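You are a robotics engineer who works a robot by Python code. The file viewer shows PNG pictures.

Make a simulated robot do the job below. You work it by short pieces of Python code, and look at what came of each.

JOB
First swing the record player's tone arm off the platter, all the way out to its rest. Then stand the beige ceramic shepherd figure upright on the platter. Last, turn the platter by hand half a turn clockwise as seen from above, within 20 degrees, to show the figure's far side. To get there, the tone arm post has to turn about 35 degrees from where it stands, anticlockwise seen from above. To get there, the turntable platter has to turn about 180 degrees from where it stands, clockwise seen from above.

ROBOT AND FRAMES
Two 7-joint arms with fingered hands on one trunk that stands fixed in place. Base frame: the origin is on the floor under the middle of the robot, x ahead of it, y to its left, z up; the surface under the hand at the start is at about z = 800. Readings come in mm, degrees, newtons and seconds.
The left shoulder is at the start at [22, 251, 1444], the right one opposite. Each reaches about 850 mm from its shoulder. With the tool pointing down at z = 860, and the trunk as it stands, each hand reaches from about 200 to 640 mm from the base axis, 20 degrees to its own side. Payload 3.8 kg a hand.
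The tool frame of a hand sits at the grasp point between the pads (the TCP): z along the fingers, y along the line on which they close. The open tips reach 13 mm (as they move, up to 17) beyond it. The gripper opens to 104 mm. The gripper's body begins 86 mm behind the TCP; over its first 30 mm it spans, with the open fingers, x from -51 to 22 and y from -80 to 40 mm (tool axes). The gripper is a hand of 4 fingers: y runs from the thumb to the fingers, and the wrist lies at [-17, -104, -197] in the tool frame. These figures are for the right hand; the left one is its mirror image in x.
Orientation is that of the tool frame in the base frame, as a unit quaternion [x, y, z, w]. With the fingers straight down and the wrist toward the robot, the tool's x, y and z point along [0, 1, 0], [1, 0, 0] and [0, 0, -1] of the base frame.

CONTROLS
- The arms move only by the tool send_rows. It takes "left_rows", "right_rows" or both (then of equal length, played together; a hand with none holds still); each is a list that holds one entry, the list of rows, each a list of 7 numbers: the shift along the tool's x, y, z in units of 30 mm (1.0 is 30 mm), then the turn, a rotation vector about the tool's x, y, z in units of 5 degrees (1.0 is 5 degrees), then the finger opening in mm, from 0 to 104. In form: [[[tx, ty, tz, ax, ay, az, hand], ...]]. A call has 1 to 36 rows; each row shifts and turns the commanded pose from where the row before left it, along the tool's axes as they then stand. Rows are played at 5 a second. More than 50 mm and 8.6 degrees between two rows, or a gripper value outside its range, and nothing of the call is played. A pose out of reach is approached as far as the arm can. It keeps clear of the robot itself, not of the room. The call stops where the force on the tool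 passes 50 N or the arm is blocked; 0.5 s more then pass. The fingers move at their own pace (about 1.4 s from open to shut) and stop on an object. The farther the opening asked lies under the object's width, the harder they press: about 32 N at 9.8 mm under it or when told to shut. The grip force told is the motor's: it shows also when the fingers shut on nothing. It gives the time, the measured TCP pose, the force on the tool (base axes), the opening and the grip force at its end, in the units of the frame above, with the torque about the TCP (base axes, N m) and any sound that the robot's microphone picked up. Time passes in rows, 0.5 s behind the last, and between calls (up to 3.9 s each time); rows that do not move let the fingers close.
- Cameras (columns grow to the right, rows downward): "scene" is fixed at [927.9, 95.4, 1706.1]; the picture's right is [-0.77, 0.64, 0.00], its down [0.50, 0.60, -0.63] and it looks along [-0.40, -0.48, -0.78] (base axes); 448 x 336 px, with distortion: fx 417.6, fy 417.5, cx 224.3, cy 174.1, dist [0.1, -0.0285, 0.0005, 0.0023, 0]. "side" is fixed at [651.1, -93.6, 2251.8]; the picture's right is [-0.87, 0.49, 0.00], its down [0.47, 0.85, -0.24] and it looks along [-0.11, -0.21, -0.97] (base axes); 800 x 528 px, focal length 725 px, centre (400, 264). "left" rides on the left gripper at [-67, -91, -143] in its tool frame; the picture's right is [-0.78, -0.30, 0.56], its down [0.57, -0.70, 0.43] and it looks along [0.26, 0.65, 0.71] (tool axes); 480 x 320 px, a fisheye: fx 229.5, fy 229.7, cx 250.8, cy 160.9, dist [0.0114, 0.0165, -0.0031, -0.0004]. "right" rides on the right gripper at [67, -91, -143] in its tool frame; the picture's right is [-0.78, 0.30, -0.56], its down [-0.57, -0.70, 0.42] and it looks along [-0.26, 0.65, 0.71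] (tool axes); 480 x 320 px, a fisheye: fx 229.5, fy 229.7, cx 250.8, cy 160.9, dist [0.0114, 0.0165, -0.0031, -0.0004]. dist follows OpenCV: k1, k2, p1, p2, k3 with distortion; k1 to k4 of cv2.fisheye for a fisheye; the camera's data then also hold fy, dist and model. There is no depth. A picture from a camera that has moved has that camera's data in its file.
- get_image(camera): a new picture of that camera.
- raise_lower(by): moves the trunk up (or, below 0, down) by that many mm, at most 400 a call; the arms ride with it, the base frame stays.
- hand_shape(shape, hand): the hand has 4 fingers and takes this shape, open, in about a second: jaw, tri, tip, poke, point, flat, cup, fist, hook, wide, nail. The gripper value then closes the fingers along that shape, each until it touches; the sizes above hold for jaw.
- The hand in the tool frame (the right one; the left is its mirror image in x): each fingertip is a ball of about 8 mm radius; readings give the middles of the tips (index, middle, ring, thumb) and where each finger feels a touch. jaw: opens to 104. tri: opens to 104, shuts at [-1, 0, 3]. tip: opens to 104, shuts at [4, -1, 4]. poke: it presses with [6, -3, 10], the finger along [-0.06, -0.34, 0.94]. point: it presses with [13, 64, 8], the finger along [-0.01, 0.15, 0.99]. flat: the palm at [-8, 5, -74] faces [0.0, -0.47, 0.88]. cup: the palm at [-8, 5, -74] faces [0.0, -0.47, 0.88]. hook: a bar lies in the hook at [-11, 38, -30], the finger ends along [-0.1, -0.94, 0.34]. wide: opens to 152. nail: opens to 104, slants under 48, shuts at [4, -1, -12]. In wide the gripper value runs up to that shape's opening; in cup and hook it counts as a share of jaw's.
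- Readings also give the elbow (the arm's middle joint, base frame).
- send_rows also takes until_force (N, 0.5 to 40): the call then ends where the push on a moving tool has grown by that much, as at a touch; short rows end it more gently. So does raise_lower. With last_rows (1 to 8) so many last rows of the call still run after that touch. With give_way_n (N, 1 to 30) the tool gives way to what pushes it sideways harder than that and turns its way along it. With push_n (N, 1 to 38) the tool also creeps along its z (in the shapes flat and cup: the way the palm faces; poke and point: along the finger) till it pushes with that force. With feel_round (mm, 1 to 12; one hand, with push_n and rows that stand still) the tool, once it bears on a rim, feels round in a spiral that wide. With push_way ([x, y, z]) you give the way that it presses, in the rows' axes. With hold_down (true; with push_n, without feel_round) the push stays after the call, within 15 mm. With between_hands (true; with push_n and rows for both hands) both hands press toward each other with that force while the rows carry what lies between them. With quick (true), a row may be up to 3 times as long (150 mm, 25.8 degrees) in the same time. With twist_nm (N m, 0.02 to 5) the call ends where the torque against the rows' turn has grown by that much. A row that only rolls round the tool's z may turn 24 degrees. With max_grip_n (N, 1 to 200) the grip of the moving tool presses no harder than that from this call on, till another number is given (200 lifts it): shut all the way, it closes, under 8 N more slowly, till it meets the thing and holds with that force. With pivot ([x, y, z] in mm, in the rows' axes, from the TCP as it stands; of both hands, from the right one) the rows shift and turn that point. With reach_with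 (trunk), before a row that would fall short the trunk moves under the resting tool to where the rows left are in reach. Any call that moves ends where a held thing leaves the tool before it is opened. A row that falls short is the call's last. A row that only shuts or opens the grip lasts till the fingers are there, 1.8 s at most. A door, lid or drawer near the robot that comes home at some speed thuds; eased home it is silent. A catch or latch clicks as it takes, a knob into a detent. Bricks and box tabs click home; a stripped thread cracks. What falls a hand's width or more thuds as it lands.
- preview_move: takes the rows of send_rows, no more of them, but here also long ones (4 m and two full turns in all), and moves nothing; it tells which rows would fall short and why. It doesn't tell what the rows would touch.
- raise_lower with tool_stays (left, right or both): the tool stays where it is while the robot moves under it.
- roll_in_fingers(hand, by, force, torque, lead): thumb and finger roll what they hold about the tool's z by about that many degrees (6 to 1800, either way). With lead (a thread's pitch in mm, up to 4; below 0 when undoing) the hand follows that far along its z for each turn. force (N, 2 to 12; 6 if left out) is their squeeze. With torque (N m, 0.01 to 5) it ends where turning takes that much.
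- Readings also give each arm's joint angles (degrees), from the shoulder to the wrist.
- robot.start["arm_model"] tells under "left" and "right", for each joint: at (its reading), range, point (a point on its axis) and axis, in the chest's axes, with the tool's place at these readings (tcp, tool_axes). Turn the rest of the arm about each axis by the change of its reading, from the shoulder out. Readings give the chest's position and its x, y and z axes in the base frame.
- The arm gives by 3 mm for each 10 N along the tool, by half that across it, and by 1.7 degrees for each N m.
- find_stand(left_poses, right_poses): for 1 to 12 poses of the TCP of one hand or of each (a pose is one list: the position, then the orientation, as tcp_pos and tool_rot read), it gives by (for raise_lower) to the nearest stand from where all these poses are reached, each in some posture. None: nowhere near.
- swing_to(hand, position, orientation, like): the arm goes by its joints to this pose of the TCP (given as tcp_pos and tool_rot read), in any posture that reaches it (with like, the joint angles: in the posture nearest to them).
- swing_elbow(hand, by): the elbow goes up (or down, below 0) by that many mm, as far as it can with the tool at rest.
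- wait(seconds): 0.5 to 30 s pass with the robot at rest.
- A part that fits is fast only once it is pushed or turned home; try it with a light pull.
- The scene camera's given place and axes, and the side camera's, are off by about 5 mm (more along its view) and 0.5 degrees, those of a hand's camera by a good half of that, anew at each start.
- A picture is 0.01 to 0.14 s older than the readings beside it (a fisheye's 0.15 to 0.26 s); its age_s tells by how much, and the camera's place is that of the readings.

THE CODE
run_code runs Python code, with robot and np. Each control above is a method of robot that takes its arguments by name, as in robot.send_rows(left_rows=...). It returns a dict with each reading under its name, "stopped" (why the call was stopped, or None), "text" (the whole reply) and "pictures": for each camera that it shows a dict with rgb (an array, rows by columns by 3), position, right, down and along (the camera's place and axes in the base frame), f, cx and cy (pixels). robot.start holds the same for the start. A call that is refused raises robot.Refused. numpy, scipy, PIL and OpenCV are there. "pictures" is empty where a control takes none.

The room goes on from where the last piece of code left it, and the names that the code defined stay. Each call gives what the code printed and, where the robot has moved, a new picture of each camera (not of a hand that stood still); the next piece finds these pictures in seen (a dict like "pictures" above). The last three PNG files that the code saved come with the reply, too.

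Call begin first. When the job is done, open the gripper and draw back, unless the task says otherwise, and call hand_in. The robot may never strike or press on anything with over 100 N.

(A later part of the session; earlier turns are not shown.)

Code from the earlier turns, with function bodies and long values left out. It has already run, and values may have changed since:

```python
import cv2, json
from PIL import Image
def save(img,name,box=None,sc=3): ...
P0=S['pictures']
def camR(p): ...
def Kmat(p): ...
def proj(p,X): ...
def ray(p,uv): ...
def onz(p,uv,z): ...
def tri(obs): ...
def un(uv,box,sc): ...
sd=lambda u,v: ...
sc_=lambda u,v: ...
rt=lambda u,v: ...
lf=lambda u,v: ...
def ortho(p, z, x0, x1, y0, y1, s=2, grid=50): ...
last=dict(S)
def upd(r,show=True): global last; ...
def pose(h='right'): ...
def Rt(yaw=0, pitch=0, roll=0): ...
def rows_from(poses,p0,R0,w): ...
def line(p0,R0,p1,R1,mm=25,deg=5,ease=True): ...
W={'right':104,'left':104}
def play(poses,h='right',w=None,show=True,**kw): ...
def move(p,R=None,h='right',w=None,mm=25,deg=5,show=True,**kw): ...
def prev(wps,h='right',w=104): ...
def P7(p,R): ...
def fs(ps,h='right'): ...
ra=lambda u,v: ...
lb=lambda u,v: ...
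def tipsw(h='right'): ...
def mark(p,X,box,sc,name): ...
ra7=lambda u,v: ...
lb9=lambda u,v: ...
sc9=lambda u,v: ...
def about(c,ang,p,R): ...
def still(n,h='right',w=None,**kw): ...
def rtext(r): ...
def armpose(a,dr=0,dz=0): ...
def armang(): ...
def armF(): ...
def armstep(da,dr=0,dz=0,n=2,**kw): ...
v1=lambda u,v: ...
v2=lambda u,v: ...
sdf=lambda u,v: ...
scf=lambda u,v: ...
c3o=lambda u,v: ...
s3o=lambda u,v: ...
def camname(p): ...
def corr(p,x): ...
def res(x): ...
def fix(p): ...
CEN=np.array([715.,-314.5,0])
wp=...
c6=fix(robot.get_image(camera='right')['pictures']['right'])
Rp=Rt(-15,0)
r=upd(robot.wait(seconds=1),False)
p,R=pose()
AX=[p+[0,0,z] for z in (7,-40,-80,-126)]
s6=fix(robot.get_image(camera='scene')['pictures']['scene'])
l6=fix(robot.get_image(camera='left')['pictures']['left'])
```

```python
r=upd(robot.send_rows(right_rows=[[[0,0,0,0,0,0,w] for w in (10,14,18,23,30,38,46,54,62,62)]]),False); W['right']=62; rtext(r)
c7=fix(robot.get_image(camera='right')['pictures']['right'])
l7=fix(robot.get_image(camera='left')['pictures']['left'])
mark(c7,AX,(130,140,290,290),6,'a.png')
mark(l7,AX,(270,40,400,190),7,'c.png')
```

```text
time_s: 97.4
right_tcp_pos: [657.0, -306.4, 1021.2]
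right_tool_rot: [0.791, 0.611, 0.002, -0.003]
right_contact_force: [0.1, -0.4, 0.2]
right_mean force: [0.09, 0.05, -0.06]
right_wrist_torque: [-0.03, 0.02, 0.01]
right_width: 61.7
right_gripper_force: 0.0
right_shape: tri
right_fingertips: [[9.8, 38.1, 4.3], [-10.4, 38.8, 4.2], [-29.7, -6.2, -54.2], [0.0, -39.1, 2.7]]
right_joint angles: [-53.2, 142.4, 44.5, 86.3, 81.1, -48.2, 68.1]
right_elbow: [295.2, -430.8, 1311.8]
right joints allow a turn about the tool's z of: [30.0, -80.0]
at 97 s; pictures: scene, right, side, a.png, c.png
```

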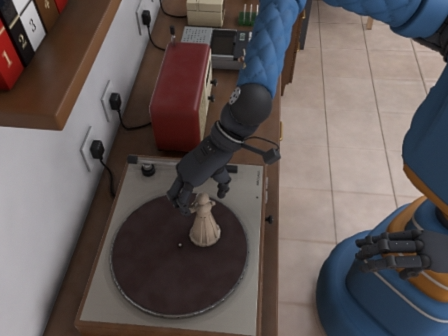

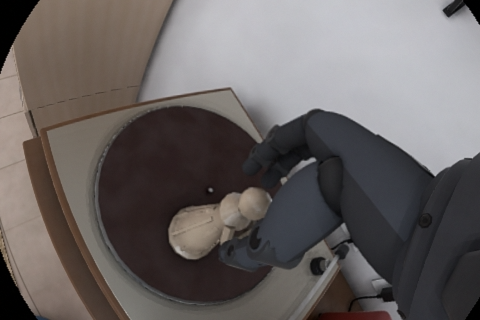

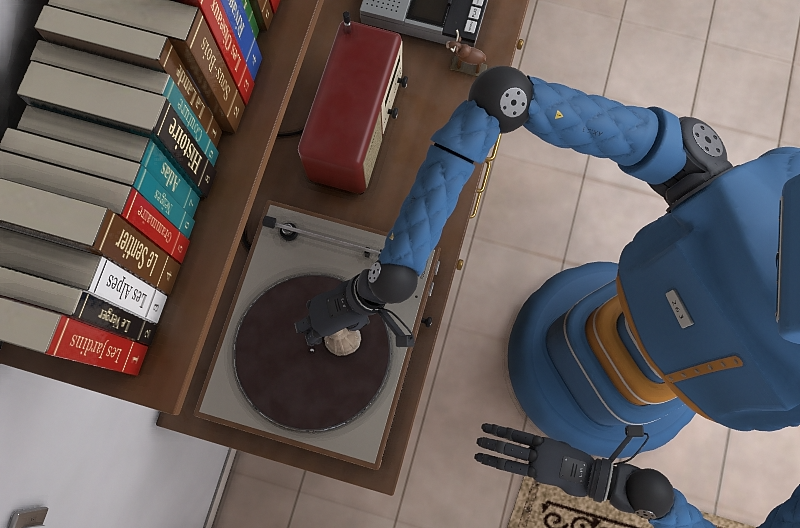

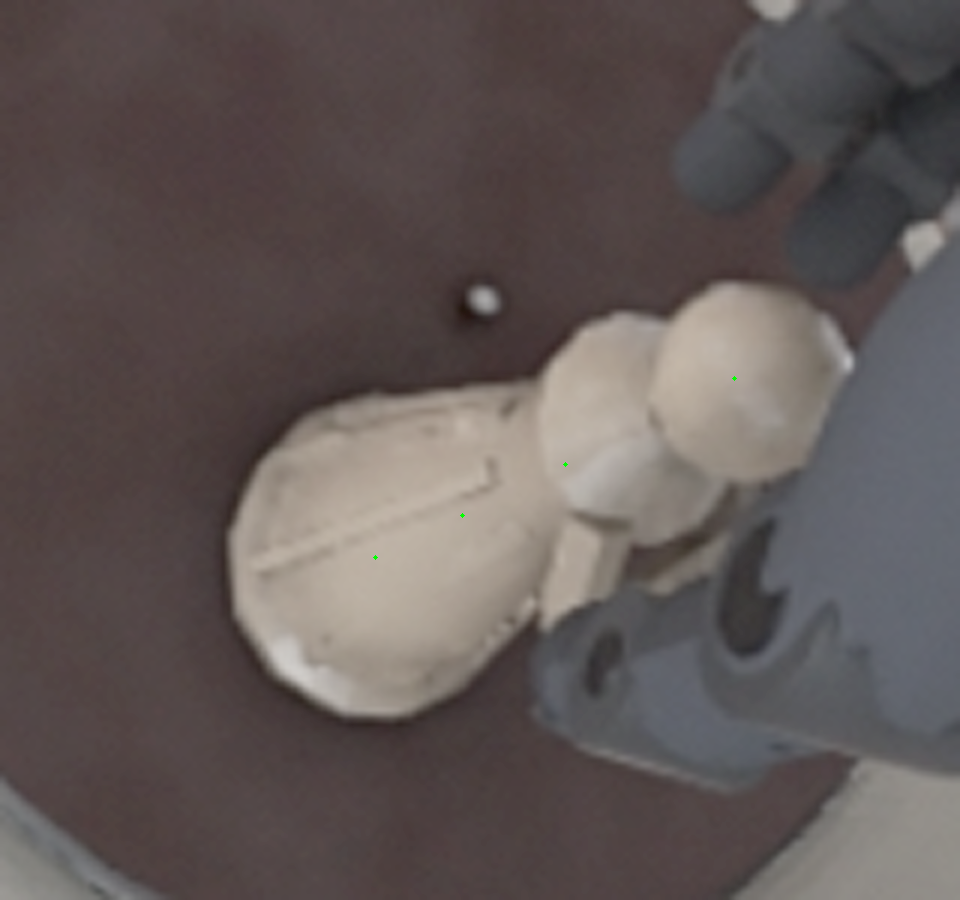

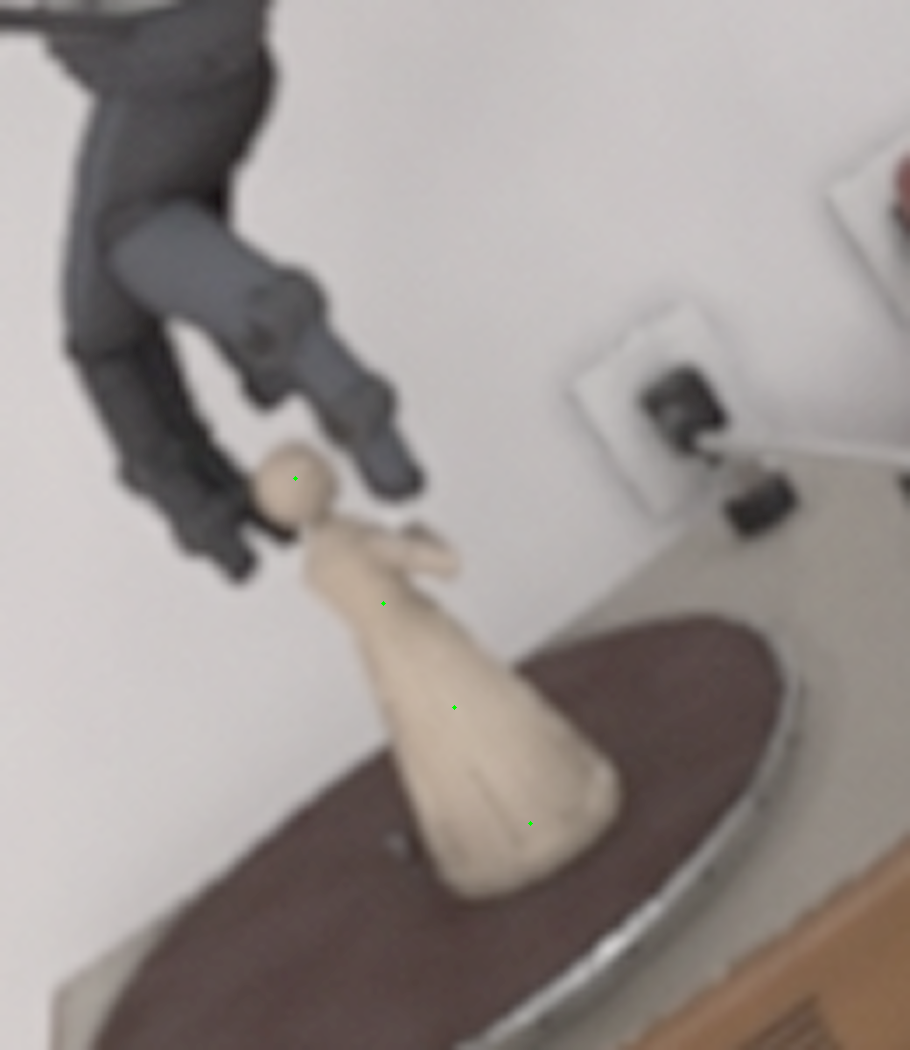

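```python
p,R=pose()
r=move(p+[-2,0,62],R,mm=6,until_force=2.5)
if not r['stopped']:
    r=move([500,-380,1075],Rt(-15,10),mm=15)
robot.wait(seconds=0.5)
V1={k:fix(robot.get_image(camera=k)['pictures'][k]) for k in ('side','scene','right','left')}
def plat(p,z=893.5,s=2.5):
    im=ortho(p,z,CEN[0]-165,CEN[0]+165,CEN[1]-165,CEN[1]+165,s,grid=0); return im
def boost(im): return np.clip((im.astype(float)-25)*4,0,255).astype(np.uint8)
Image.fromarray(np.hstack([boost(plat(fix(P0['side']),s=2)),boost(plat(V1['side'],s=2))])).save('a.png')
Image.fromarray(plat(V1['side'])).save('b.png')
```

```text
stopped: None
right pos [652.6, -306.3, 1079.7] rot [0.791, 0.611, 0.002, -0.002] F [0.4, -0.2, -0.8] T [0.0, 0.03, 0.0] w 61.7 g 0.0 elbow [285.7, -433.9, 1337.2] q [-47.6, 142.1, 46.6, 85.2, 87.6, -53.5, 61.8]
stopped: None
right pos [500.3, -378.6, 1077.1] rot [0.79, 0.607, 0.052, 0.07] F [0.5, 0.3, -0.3] T [0.02, -0.02, -0.01] w 61.7 g 0.1 elbow [135.5, -551.4, 1284.3] q [-23.2, 108.1, 33.4, 127.4, 59.2, -64.3, 74.4]
at 104 s; pictures: scene, right, side, a.png, b.png
```

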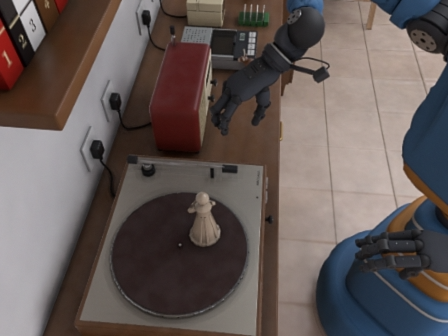

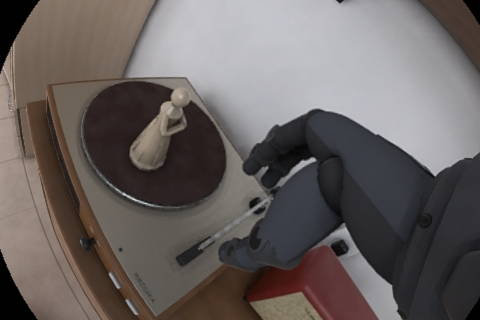

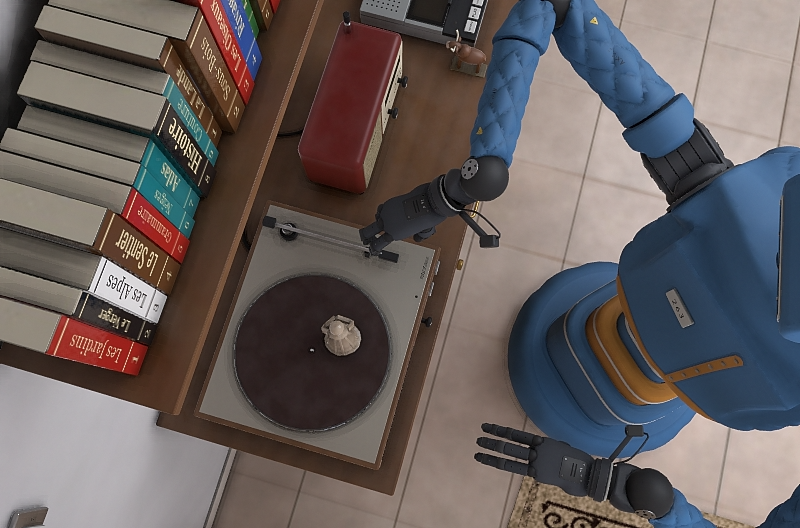

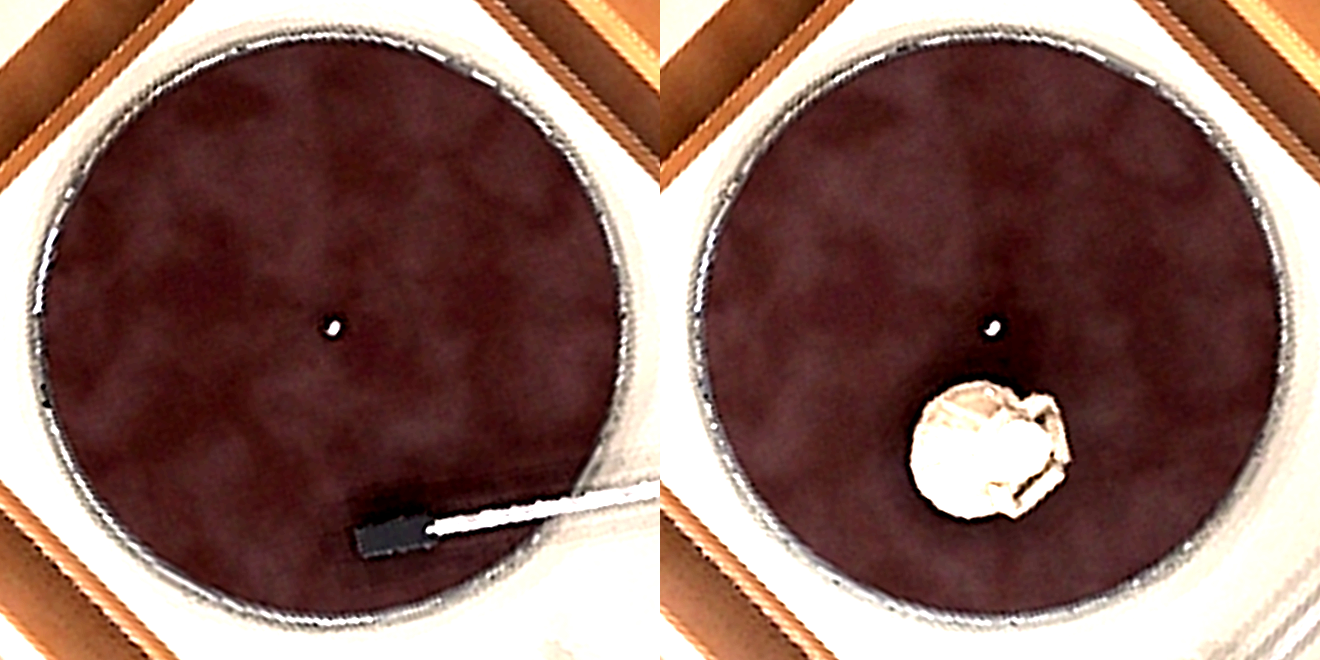

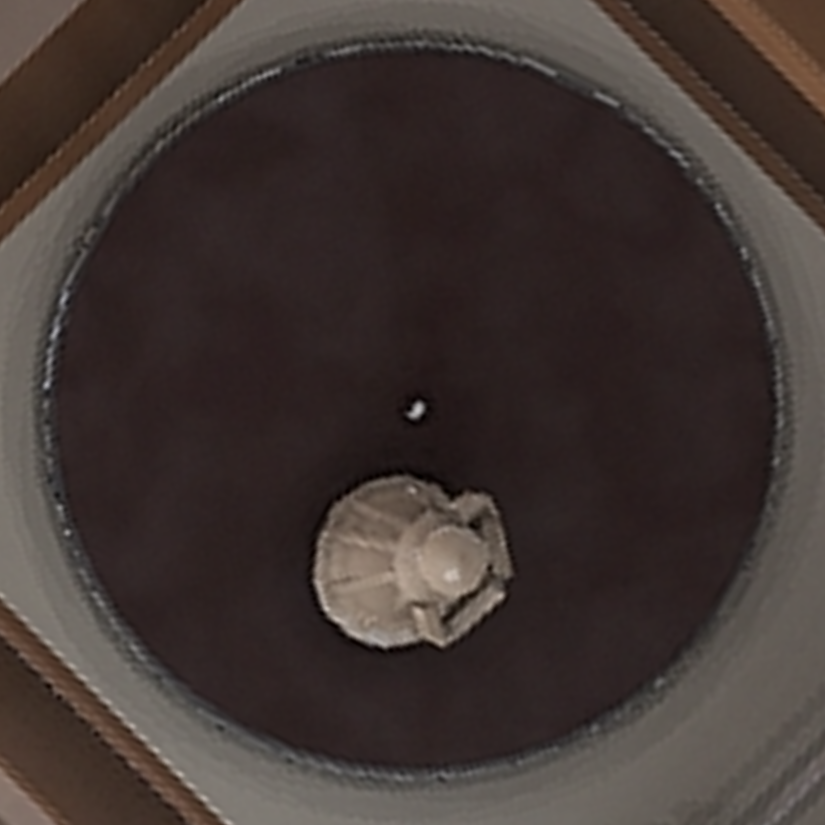

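```python
from scipy.ndimage import gaussian_filter, binary_dilation
RS=np.arange(25,136,2.); TH=np.arange(0,360,0.5)
def polar(p,z=893.5):
    Rr,T=np.meshgrid(RS,np.radians(TH),indexing='ij')
    uv=proj(p,np.c_[CEN[0]+(Rr*np.cos(T)).ravel(),CEN[1]+(Rr*np.sin(T)).ravel(),np.full(Rr.size,z)]).astype(np.float32)
    im=cv2.remap(p['rgb'].astype(np.float32),uv[:,0].reshape(Rr.shape),uv[:,1].reshape(Rr.shape),cv2.INTER_LINEAR)
    g=im.mean(2); med=np.median(g); red=(im[...,0]-im[...,2])/(g+1)
    bad=(g>med*1.45)|(g<med*.6)|(gaussian_filter(red,1)<np.median(red)*.5)
    bad=binary_dilation(bad,np.ones((11,25)))
    m=(~bad).astype(float); L=np.log(g+1)
    f=lambda s:gaussian_filter(L*m,s,mode=('nearest','wrap'))/(gaussian_filter(m,s,mode=('nearest','wrap'))+1e-6)
    return (f((1,3))-f((7,22)))*m,m
def platang(p,ref):
    A,ma=ref; B,mb=polar(p); w=RS[:,None]; sc=[]
    for k in range(len(TH)):
        Bk=np.roll(B,-k,1); m=ma*np.roll(mb,-k,1)*w
        sc.append((A*Bk*m).sum()/np.sqrt((A*A*m).sum()*(Bk*Bk*m).sum()+1e-12))
    sc=np.array(sc); k=sc.argmax(); d=np.abs((TH-TH[k]+180)%360-180)
    return float((TH[k]+180)%360-180),round(float(sc[k]),2),round(float(sc[d>20].max()),2)
REF={k:polar(fix(P0[k])) for k in ('side','scene')}
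print({k:platang(V1[k],REF[k]) for k in REF})
def figbase(p,guess):
    pass
r=upd(robot.hand_shape(shape='poke',hand='right'),False); rtext(r)
```

```text
{'side': (7.5, 0.93, 0.14), 'scene': (8.0, 0.91, 0.14)}
time_s: 105.3
right_tcp_pos: [500.1, -378.6, 1077.3]
right_tool_rot: [0.79, 0.607, 0.052, 0.07]
right_contact_force: [-1.0, -0.3, -1.0]
right_wrist_torque: [0.01, 0.0, 0.0]
right_width: 0.0
right_gripper_force: 0.1
right_shape: poke
right_fingertips: [[6.7, -1.4, 2.6], [-11.6, -3.3, -40.8], [-29.7, -6.6, -50.7], [16.9, 2.2, -33.9]]
right_joint angles: [-23.2, 108.1, 33.5, 127.4, 59.3, -64.3, 74.4]
right_elbow: [135.5, -551.4, 1284.3]
at 105 s; pictures: scene, right, side
```

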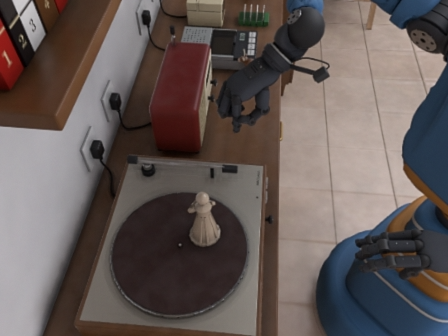

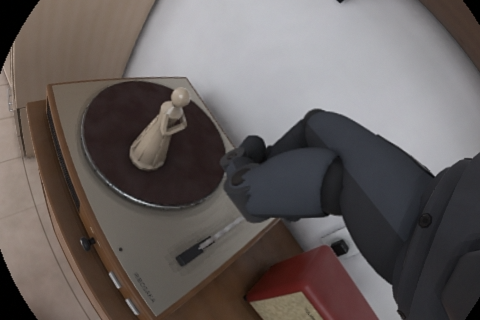

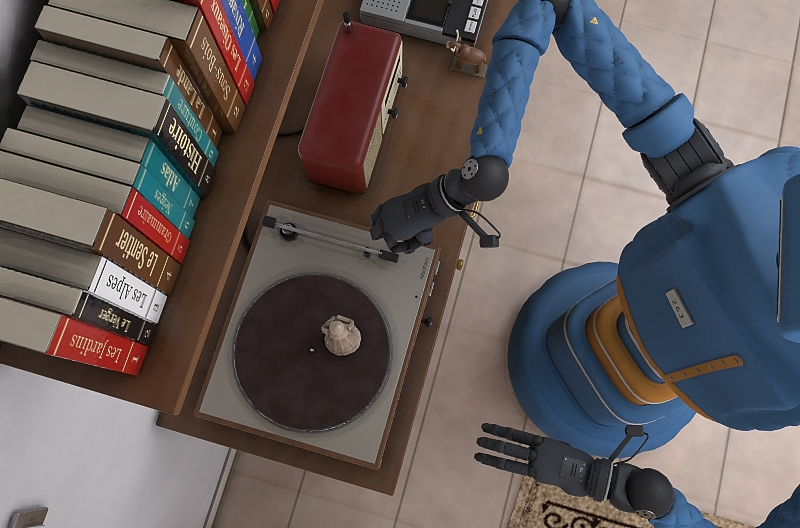

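```python
Rk=Rt(-10,15); TIPC=np.array([6.5,-1.2,2.6])  # middle of the index tip ball
def kp(ang,z,r=124,R=None):
    R=R or Rk
    a=np.radians(ang); return np.array([CEN[0]+r*np.cos(a),CEN[1]+r*np.sin(a),z])-R.apply(TIPC),R
r=prev([kp(238,990),kp(238,900)]+[kp(a,900) for a in range(228,140,-10)]+[kp(146,960)],w=0)
W['right']=0
if 'every row is in reach' in r['text']:
    q,Q=kp(238,990)
    r=move([590,-425,1030],Q,mm=15,deg=3)
    r=move(*kp(238,935),mm=10,until_force=3)
    print(tipsw())
    l7=fix(robot.get_image(camera='left')['pictures']['left'])
    mark(l7,tipsw(),(290,40,420,190),7,'c.png')
```

```text
every row is in reach
right fingertips at the last pose, as now bent (base frame): [[613.0, -246.0, 960.0], [597.0, -261.0, 1002.0], [588.0, -279.0, 1010.0], [609.0, -235.0, 996.0]]
stopped: None
right pos [590.7, -426.4, 1031.0] rot [0.76, 0.637, 0.082, 0.099] F [-1.2, -0.8, -0.7] T [0.0, 0.01, 0.02] w 0.0 g 0.0 elbow [175.7, -537.2, 1282.2] q [-38.2, 114.6, 32.3, 107.7, 50.9, -41.0, 72.4]
stopped: None
right pos [648.5, -426.5, 935.9] rot [0.76, 0.637, 0.083, 0.099] F [0.6, -0.5, 0.0] T [0.0, -0.03, 0.0] w 0.0 g 0.1 elbow [252.6, -500.1, 1260.8] q [-59.5, 126.9, 34.8, 91.4, 35.2, -29.3, 93.1]
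[[ 640.9 -419.3  934.4]
 [ 632.  -434.6  980.4]
 [ 622.8 -452.2  986.2]
 [ 641.1 -407.6  969. ]]
at 113 s; pictures: scene, right, side, c.png
```

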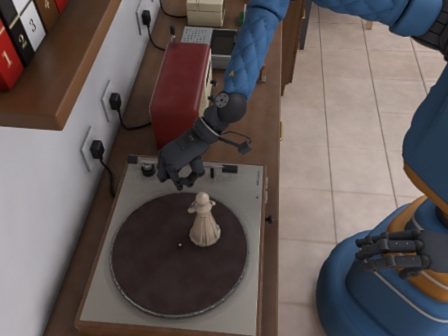

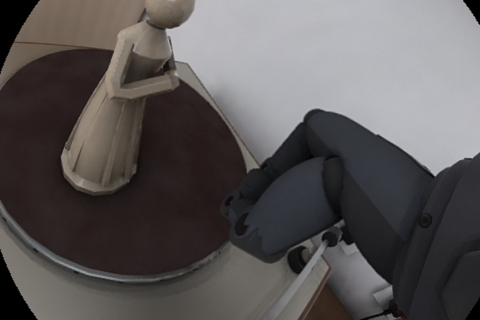

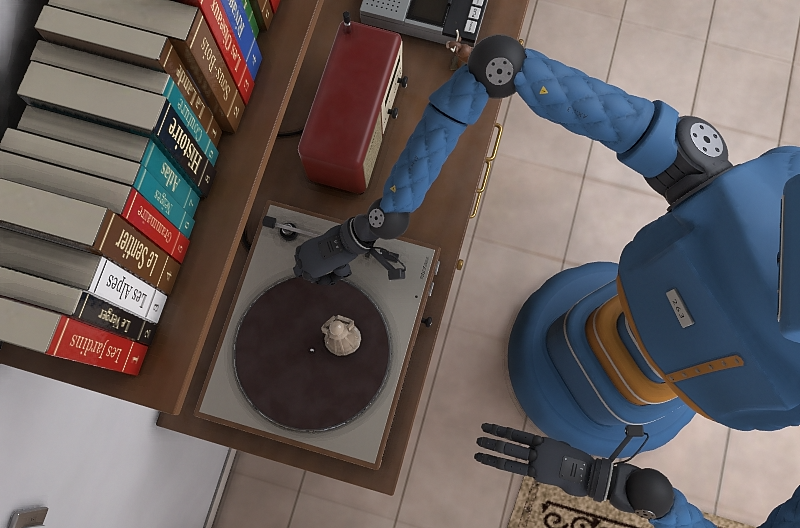

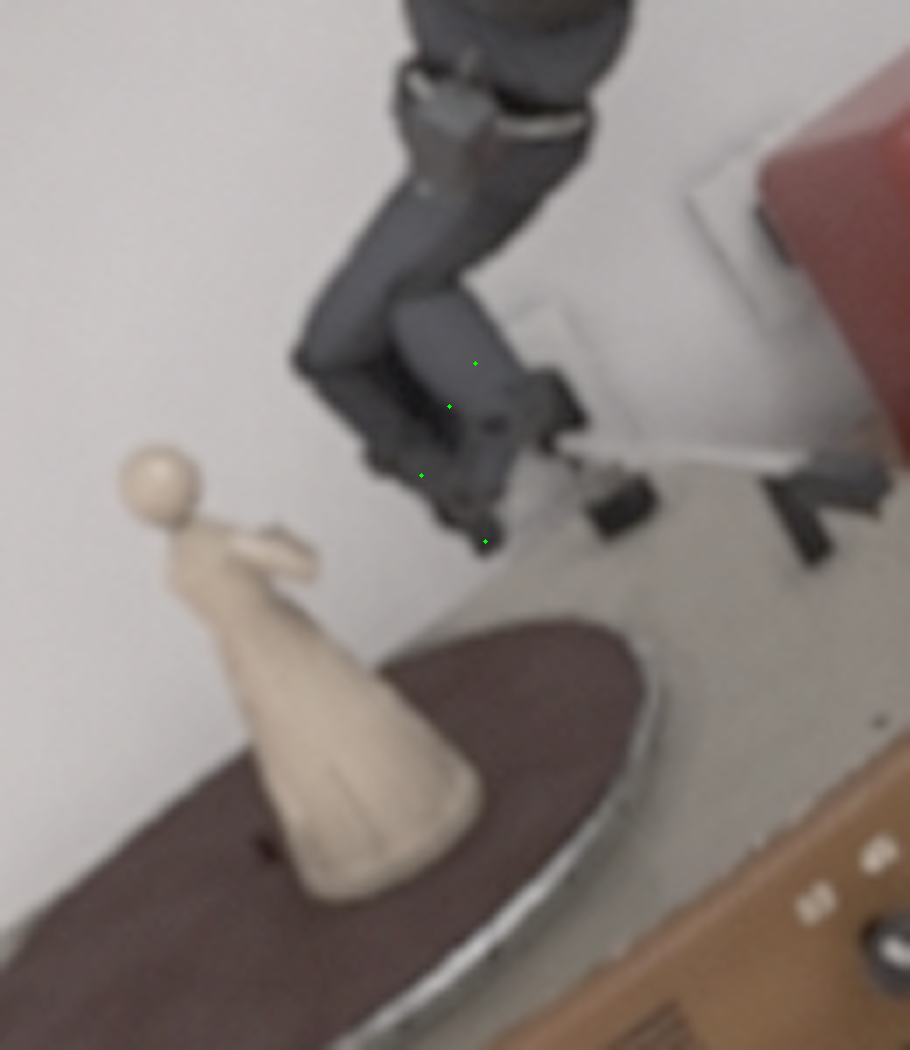

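```python
r=upd(still(3),False); print(last['right_fingertips'])
TIPC=np.array(last['right_fingertips'][0])
r=move(*kp(238,912),mm=4,until_force=2.5)
r=move(*kp(238,894),mm=1.2,until_force=2.0)
r=upd(robot.wait(seconds=0.8),False); rtext(r); print(tipsw())
l7=fix(robot.get_image(camera='left')['pictures']['left'])
mark(l7,tipsw(),(290,40,420,190),7,'c.png')
print(platang(fix(robot.get_image(camera='side')['pictures']['side']),REF['side']))
```

```text
[[5.8, -8.8, -0.8], [-10.8, -2.9, -46.8], [-29.8, -7.2, -53.9], [17.3, -1.8, -34.7]]
stopped: None
right pos [656.4, -426.9, 914.8] rot [0.76, 0.637, 0.084, 0.099] F [-0.5, -0.5, -0.6] T [-0.02, 0.02, 0.02] w 0.0 g 0.1 elbow [264.6, -488.1, 1255.2] q [-61.7, 130.3, 32.1, 88.0, 30.6, -26.5, 100.7]
stopped: stopped in row 13 (right hand): the force on the tool changed by as much as was asked; the commanded pose now lies on the row's line, as far along as the tool got
right pos [656.7, -426.9, 904.5] rot [0.76, 0.637, 0.084, 0.099] F [-0.8, -0.5, 0.8] T [-0.01, -0.04, 0.0] w 0.0 g 0.1 elbow [269.9, -487.8, 1247.9] q [-64.1, 130.1, 33.6, 87.0, 28.6, -26.5, 101.8]
time_s: 119.3
right_tcp_pos: [656.7, -427.1, 904.0]
right_tool_rot: [0.76, 0.637, 0.084, 0.099]
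right_contact_force: [0.3, -0.2, 0.7]
right_mean force: [-0.28, 0.02, 0.77]
right_wrist_torque: [0.02, 0.03, 0.01]
right_width: 0.0
right_gripper_force: 0.0
right_shape: poke
right_fingertips: [[7.4, 0.4, 3.1], [-10.8, -2.9, -46.8], [-29.8, -7.2, -53.9], [7.4, -4.1, -39.3]]
right_touch: [[8.3, 1.1, 9.6], -, -, -]
right_joint angles: [-64.1, 130.1, 33.6, 87.0, 28.6, -26.5, 101.8]
right_elbow: [269.9, -487.8, 1247.9]
[[ 659.2 -420.   901.1]
 [ 640.2 -435.2  948.5]
 [ 631.  -452.9  954.2]
 [ 644.1 -417.4  940.9]]
(10.5, 0.9, 0.14)
at 119 s; pictures: scene, right, side, c.png
```

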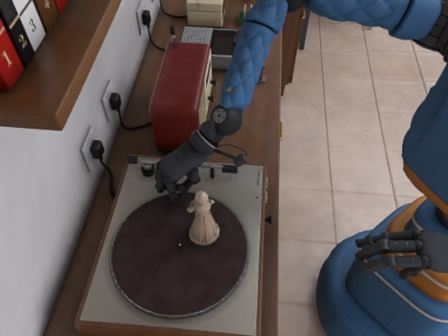

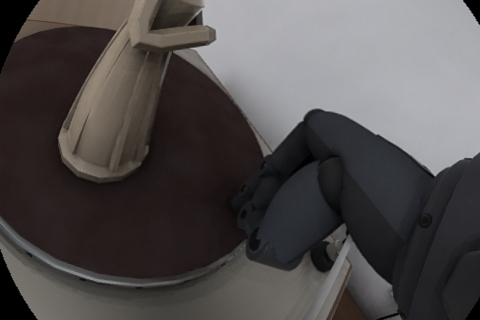

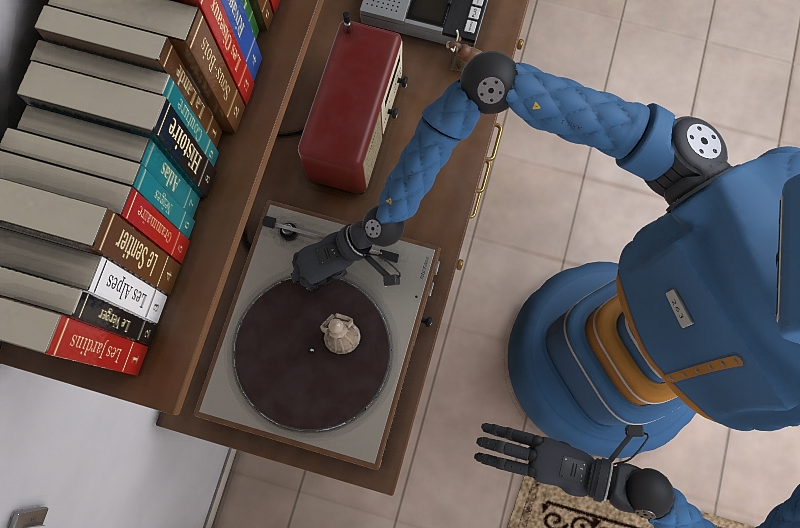

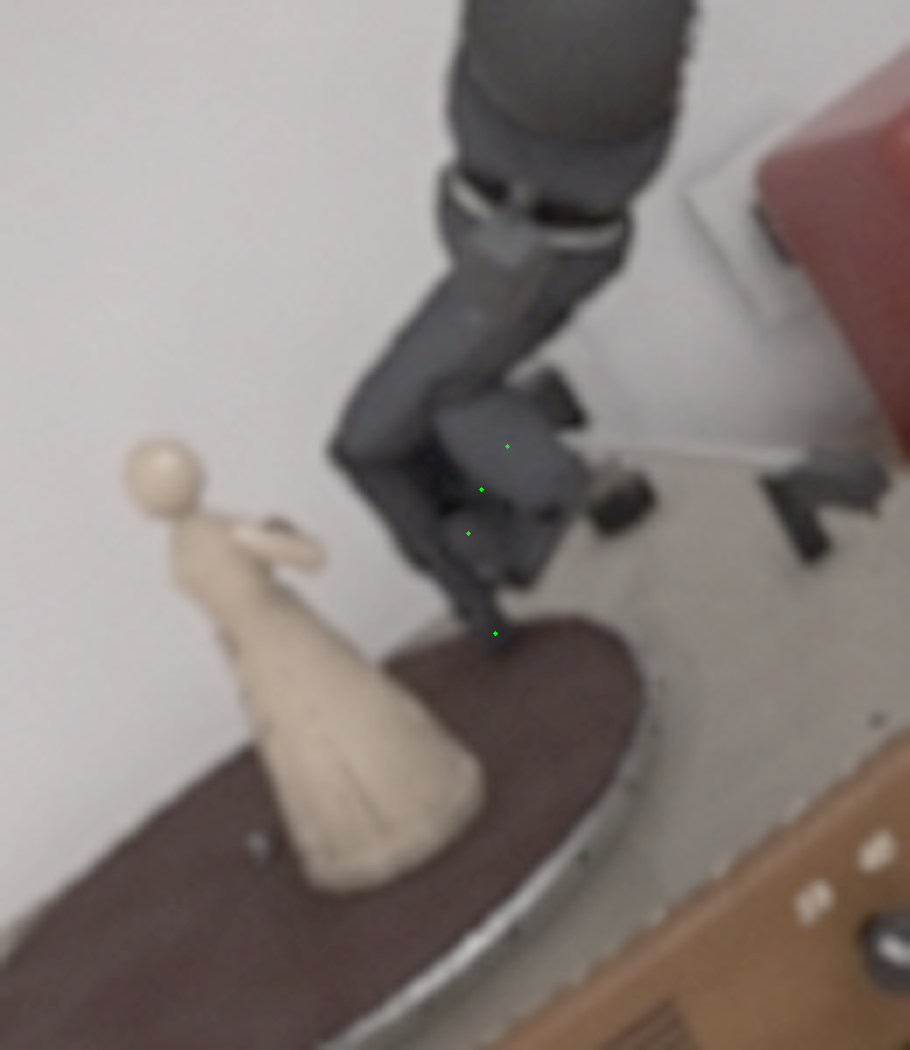

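```python
def tippol():
    t=tipsw()[0]-CEN; return np.degrees(np.arctan2(t[1],t[0]))%360,np.hypot(t[0],t[1]),t[2]
def stroke(dang,rate=2.5,push=3.0):
    p,R=pose(); t0=tipsw()[0]; a0,r0,_=tippol()
    n=int(np.ceil(abs(dang)/rate))+4
    v=np.ones(n); v[:4]=[.2,.4,.6,.8]; v[-4:]=[.8,.6,.4,.2]; s=np.cumsum(v)/v.sum()
    s=np.r_[0,0,s,1,1]
    assert len(s)<=36,len(s)
    ps=[]
    for a in np.radians(a0+dang*s):
        ps.append((p+np.array([CEN[0]+r0*np.cos(a)-t0[0],CEN[1]+r0*np.sin(a)-t0[1],0]),R))
    dn=R.inv().apply([0,0,-1.])
    r=play(ps,w=0,show=False,push_n=push,push_way=[float(x) for x in dn])
    rtext(r); print('tip',np.round(tippol(),1))
    return r
def meas():
    V={k:fix(robot.get_image(camera=k)['pictures'][k]) for k in ('side','scene')}
    print({k:platang(V[k],REF[k]) for k in V}); return V
r=stroke(-30)
V=meas()
l7=fix(robot.get_image(camera='left')['pictures']['left'])
mark(l7,tipsw(),(290,40,420,190),7,'c.png')
```

```text
time_s: 123.8
right_tcp_pos: [611.4, -383.9, 904.8]
right_tool_rot: [0.76, 0.637, 0.085, 0.101]
right_contact_force: [0.1, -1.5, 4.2]
right_mean force: [-0.01, 0.13, 3.58]
right_wrist_torque: [0.06, 0.0, 0.0]
right_width: 0.0
right_gripper_force: 0.1
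right_shape: poke
right_fingertips: [[7.3, -0.9, 2.7], [-10.8, -2.9, -46.8], [-29.8, -7.2, -53.9], [7.9, -2.7, -40.0]]
right_touch: [[11.2, 1.3, 12.1], -, -, -]
right_joint angles: [-62.3, 125.7, 35.7, 102.1, 23.0, -38.7, 105.2]
right_elbow: [253.4, -500.6, 1249.1]
right joints allow a turn about the tool's z of: [70.0, -100.0]
tip [211.2 119.9 902. ]
{'side': (-21.5, 0.89, 0.15), 'scene': (-21.5, 0.87, 0.15)}
at 124 s; pictures: scene, right, side, c.png
```

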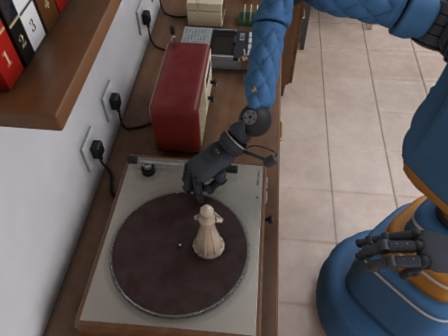

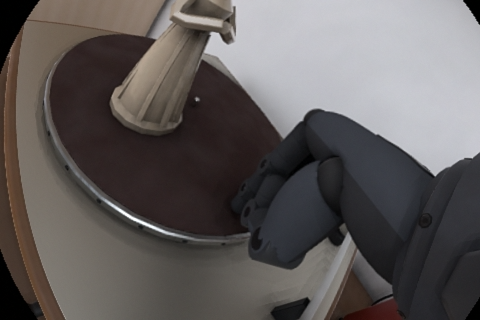

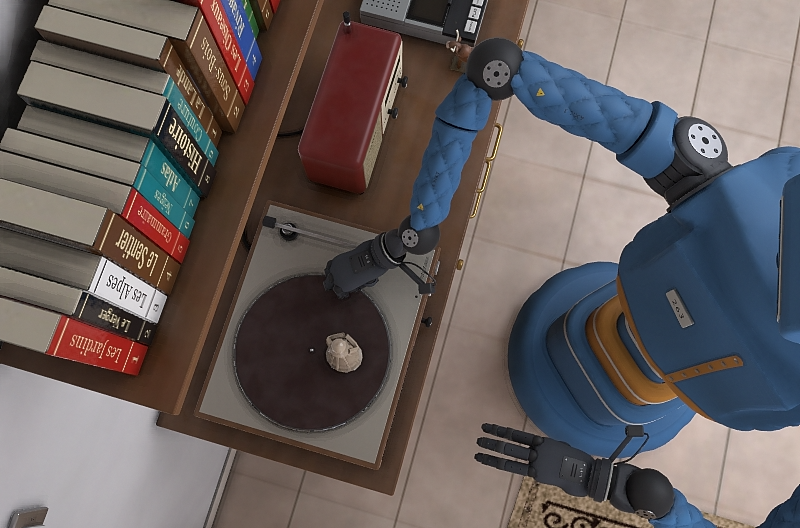

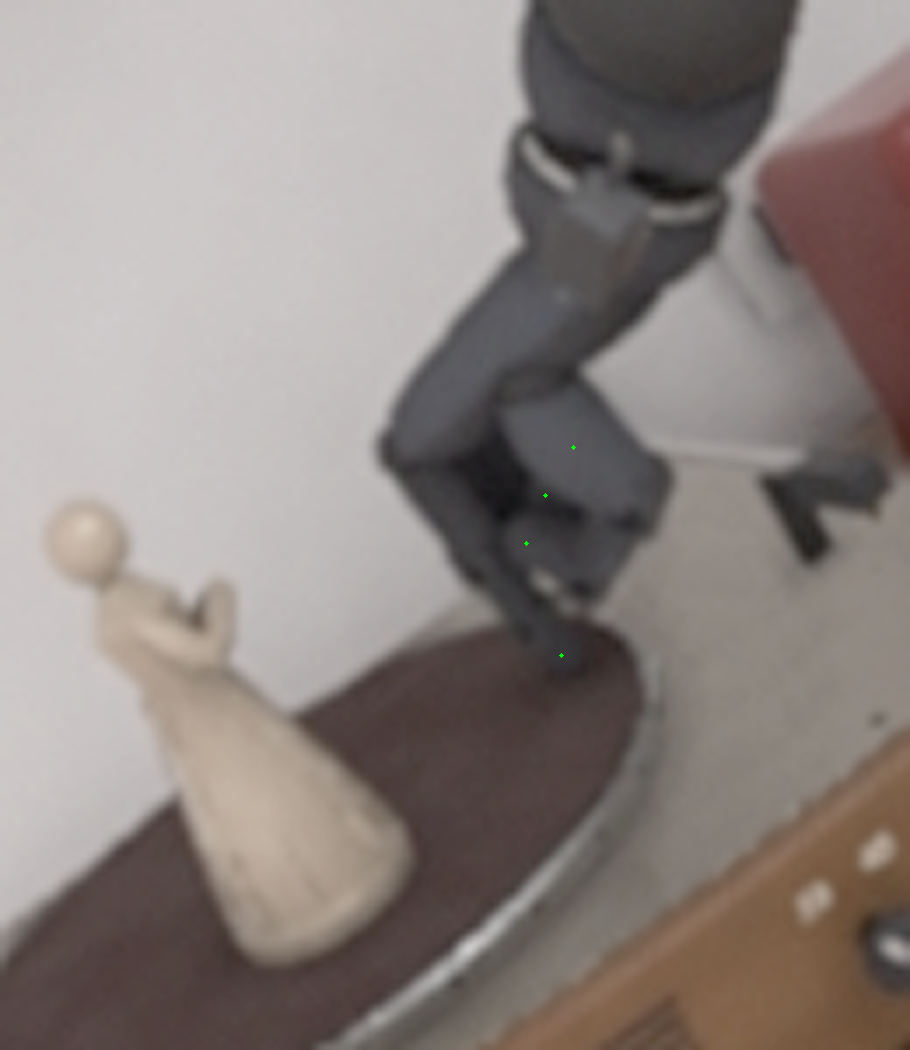

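```python
r=stroke(-62)
V=meas()
l7=fix(robot.get_image(camera='left')['pictures']['left'])
mark(l7,tipsw(),(270,40,420,200),6,'c.png')
```

```text
time_s: 130.6
right_tcp_pos: [613.4, -261.7, 902.6]
right_tool_rot: [0.759, 0.637, 0.085, 0.104]
right_contact_force: [1.5, -0.6, 2.6]
right_mean force: [0.12, -0.04, 2.03]
right_wrist_torque: [-0.01, -0.02, -0.02]
right_width: 0.0
right_gripper_force: 0.1
right_shape: poke
right_fingertips: [[6.1, -9.0, -0.9], [-10.8, -2.9, -46.8], [-29.8, -7.2, -53.9], [7.9, -2.7, -40.0]]
right_touch: [[10.1, -9.3, 7.0], -, -, -]
right_joint angles: [-67.3, 140.6, 42.6, 106.6, 26.8, -54.3, 113.8]
right_elbow: [311.7, -441.0, 1251.0]
right joints allow a turn about the tool's z of: [10.0, -100.0]
tip [151.1 124.9 901.1]
{'side': (-83.0, 0.9, 0.2), 'scene': (-83.0, 0.8, 0.2)}
at 131 s; pictures: scene, right, side, c.png
```

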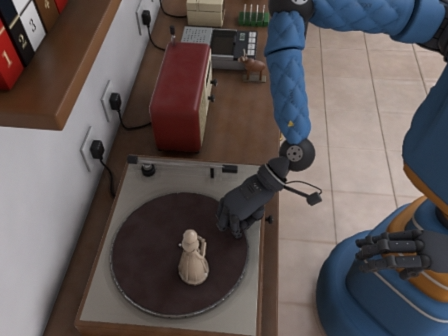

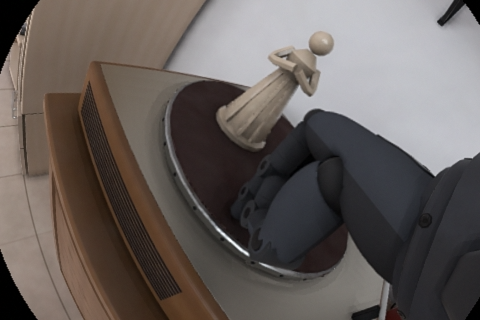

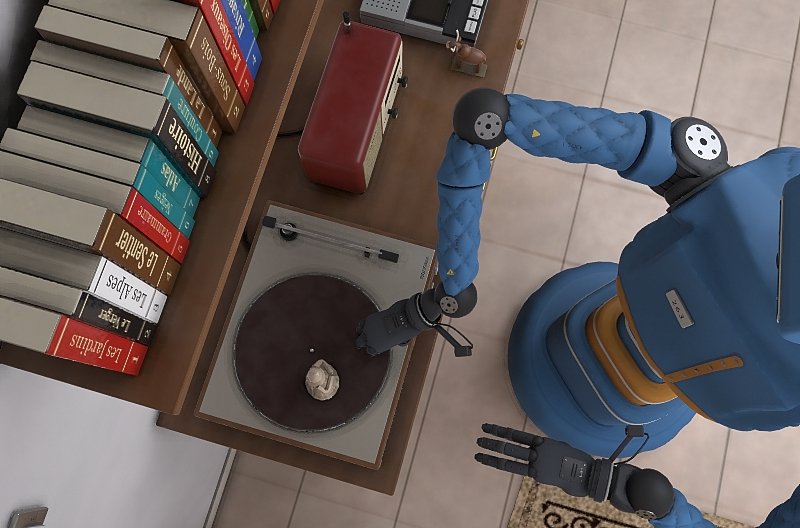

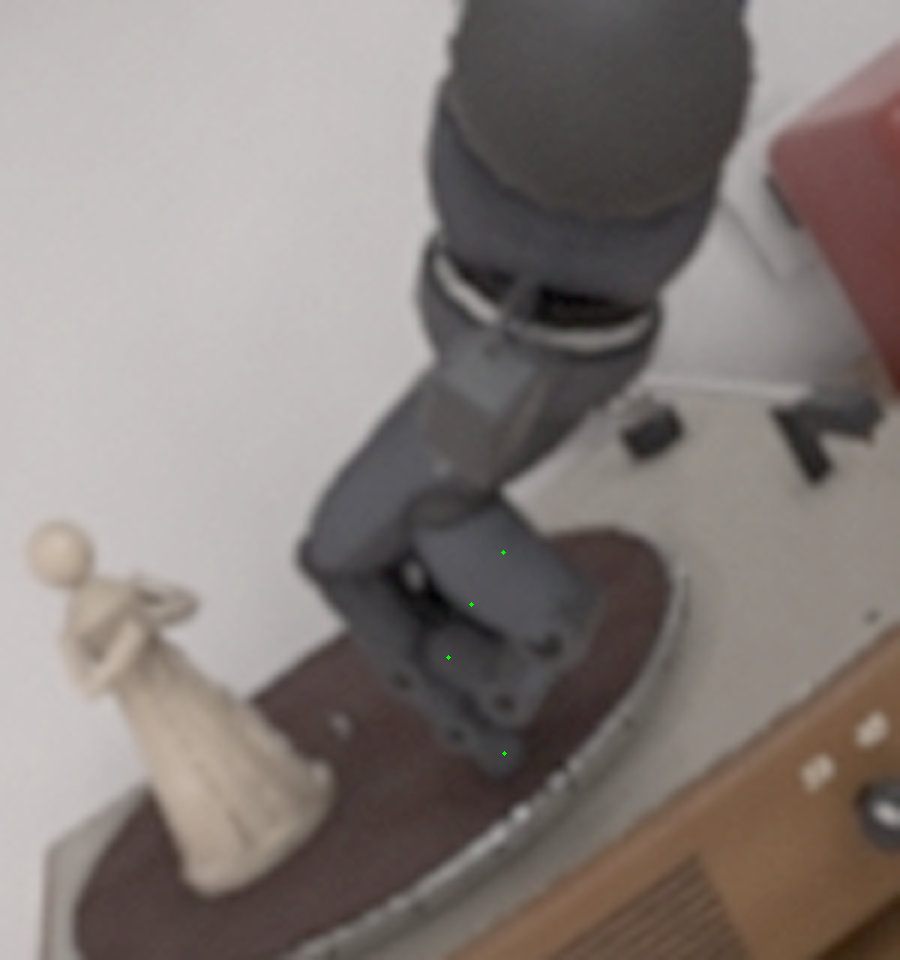

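```python
p,R=pose()
r=play([(p+[0,0,z],R) for z in (2,5,10,18,28,38,45)],w=0)
V=meas()
TIPC=np.array([6.6,-4,1.])
r=play([kp(a,946,122) for a in np.linspace(156,240,12)],w=0)
r=move(*kp(240,913,122),mm=5,until_force=2.5)
print(last['right_fingertips'],tippol())
r=move(*kp(240,893,122),mm=1.2,until_force=2.0)
r=upd(robot.wait(seconds=0.8),False); rtext(r); print(tippol())
V=meas()
```

```text
stopped: None
right pos [611.4, -261.3, 946.9] rot [0.76, 0.637, 0.084, 0.103] F [0.3, -0.6, -0.3] T [0.01, 0.0, -0.01] w 0.0 g 0.1 elbow [301.4, -439.9, 1281.5] q [-60.6, 140.0, 41.7, 109.3, 32.8, -54.0, 110.2]
{'side': (-83.0, 0.91, 0.19), 'scene': (-83.5, 0.86, 0.18)}
stopped: None
right pos [657.6, -427.7, 949.2] rot [0.76, 0.637, 0.083, 0.098] F [0.5, 0.5, -0.8] T [-0.01, 0.0, -0.01] w 0.0 g 0.0 elbow [261.6, -489.5, 1275.7] q [-56.7, 129.5, 31.2, 89.3, 39.2, -26.6, 92.3]
stopped: None
right pos [655.4, -428.0, 912.6] rot [0.76, 0.636, 0.084, 0.101] F [0.1, 1.6, 0.1] T [-0.04, 0.02, -0.02] w 0.0 g 0.1 elbow [268.4, -488.5, 1249.9] q [-63.8, 129.2, 34.5, 87.6, 29.9, -27.2, 99.5]
[[7.0, 0.7, 3.2], [-10.8, -2.9, -46.8], [-29.8, -7.2, -53.9], [7.9, -2.7, -40.0]] (np.float64(241.97834473280358), np.float64(121.07141211387187), np.float64(909.6873443117697))
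stopped: stopped in row 12 (right hand): the force on the tool changed by as much as was asked; the commanded pose now lies on the row's line, as far along as the tool got
right pos [657.4, -425.8, 904.6] rot [0.76, 0.636, 0.084, 0.102] F [-0.5, 0.5, 1.0] T [-0.02, -0.04, 0.0] w 0.0 g 0.1 elbow [267.8, -487.6, 1242.2] q [-65.9, 129.5, 35.7, 86.6, 28.5, -27.1, 100.5]
time_s: 140.7
right_tcp_pos: [657.0, -426.2, 904.7]
right_tool_rot: [0.76, 0.636, 0.084, 0.102]
right_contact_force: [0.2, 0.3, -0.6]
right_mean force: [0.02, -0.47, -0.01]
right_wrist_torque: [0.02, 0.01, -0.01]
right_width: 0.0
right_gripper_force: 0.0
right_shape: poke
right_fingertips: [[7.0, 0.7, 3.2], [-10.8, -2.9, -46.8], [-29.8, -7.2, -53.9], [7.9, -2.7, -40.0]]
right_joint angles: [-65.8, 129.4, 35.7, 86.7, 28.5, -27.2, 100.5]
right_elbow: [271.7, -490.5, 1244.0]
(np.float64(242.25501365876926), np.float64(118.73417436269752), np.float64(901.7807422495589))
{'side': (-83.0, 0.87, 0.18), 'scene': (-83.0, 0.81, 0.17)}
at 141 s; pictures: scene, right, side
```

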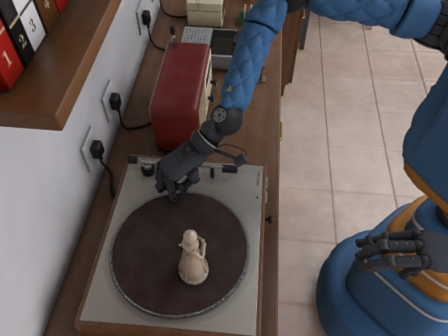

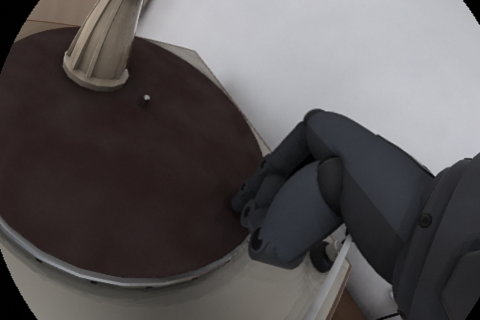

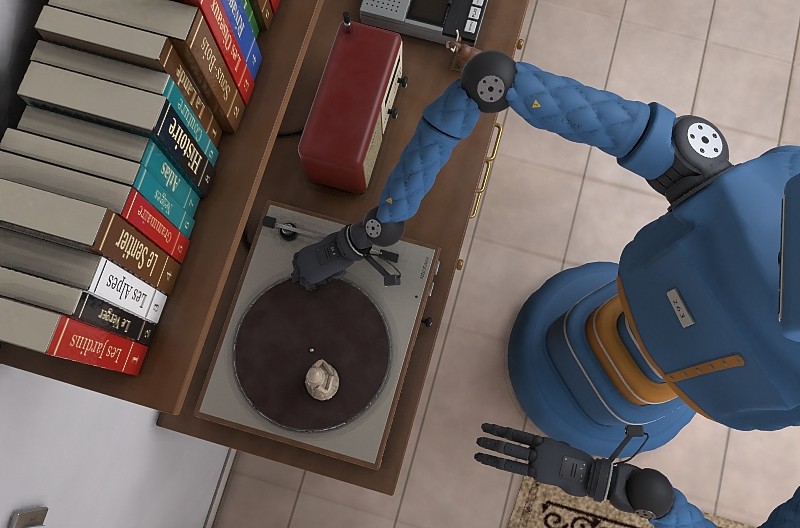

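```python
r=stroke(-60)
V=meas()
cur=platang(V['side'],REF['side'])[0]
if not r['stopped'] and -150<cur<-135:
    r=stroke(-177.5-cur,rate=2.0)
    V=meas()
```

```text
time_s: 147.6
right_tcp_pos: [592.7, -325.8, 904.8]
right_tool_rot: [0.76, 0.636, 0.085, 0.102]
right_contact_force: [0.5, -0.2, 2.2]
right_mean force: [0.64, -0.12, 3.17]
right_wrist_torque: [0.05, -0.03, -0.02]
right_width: 0.0
right_gripper_force: 0.1
right_shape: poke
right_fingertips: [[7.4, -1.1, 2.6], [-10.8, -2.9, -46.8], [-29.8, -7.2, -53.9], [7.9, -2.7, -40.0]]
right_touch: [[11.1, 1.0, 10.8], -, -, -]
right_joint angles: [-66.0, 129.0, 40.6, 109.3, 21.9, -49.6, 109.0]
right_elbow: [268.2, -487.7, 1243.7]
right joints allow a turn about the tool's z of: [50.0, -110.0]
tip [181.9 121.4 902. ]
{'side': (-144.5, 0.85, 0.15), 'scene': (-145.0, 0.79, 0.14)}
time_s: 153.1
right_tcp_pos: [609.9, -260.2, 904.1]
right_tool_rot: [0.759, 0.637, 0.087, 0.102]
right_contact_force: [0.4, -0.6, 3.7]
right_mean force: [0.55, -0.11, 3.24]
right_wrist_torque: [0.03, -0.06, 0.02]
right_width: 0.0
right_gripper_force: 0.1
right_shape: poke
right_fingertips: [[7.4, -1.1, 2.6], [-10.8, -2.9, -46.8], [-29.8, -7.2, -53.9], [7.9, -2.7, -40.0]]
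right_touch: [[11.4, 2.5, 11.1], -, -, -]
right_joint angles: [-67.3, 141.2, 41.7, 106.5, 26.4, -53.8, 115.0]
right_elbow: [315.3, -436.9, 1255.0]
right joints allow a turn about the tool's z of: [10.0, -100.0]
tip [149.4 121.1 901.3]
{'side': (-178.0, 0.85, 0.13), 'scene': (-178.5, 0.75, 0.14)}
at 153 s; pictures: scene, right, side
```

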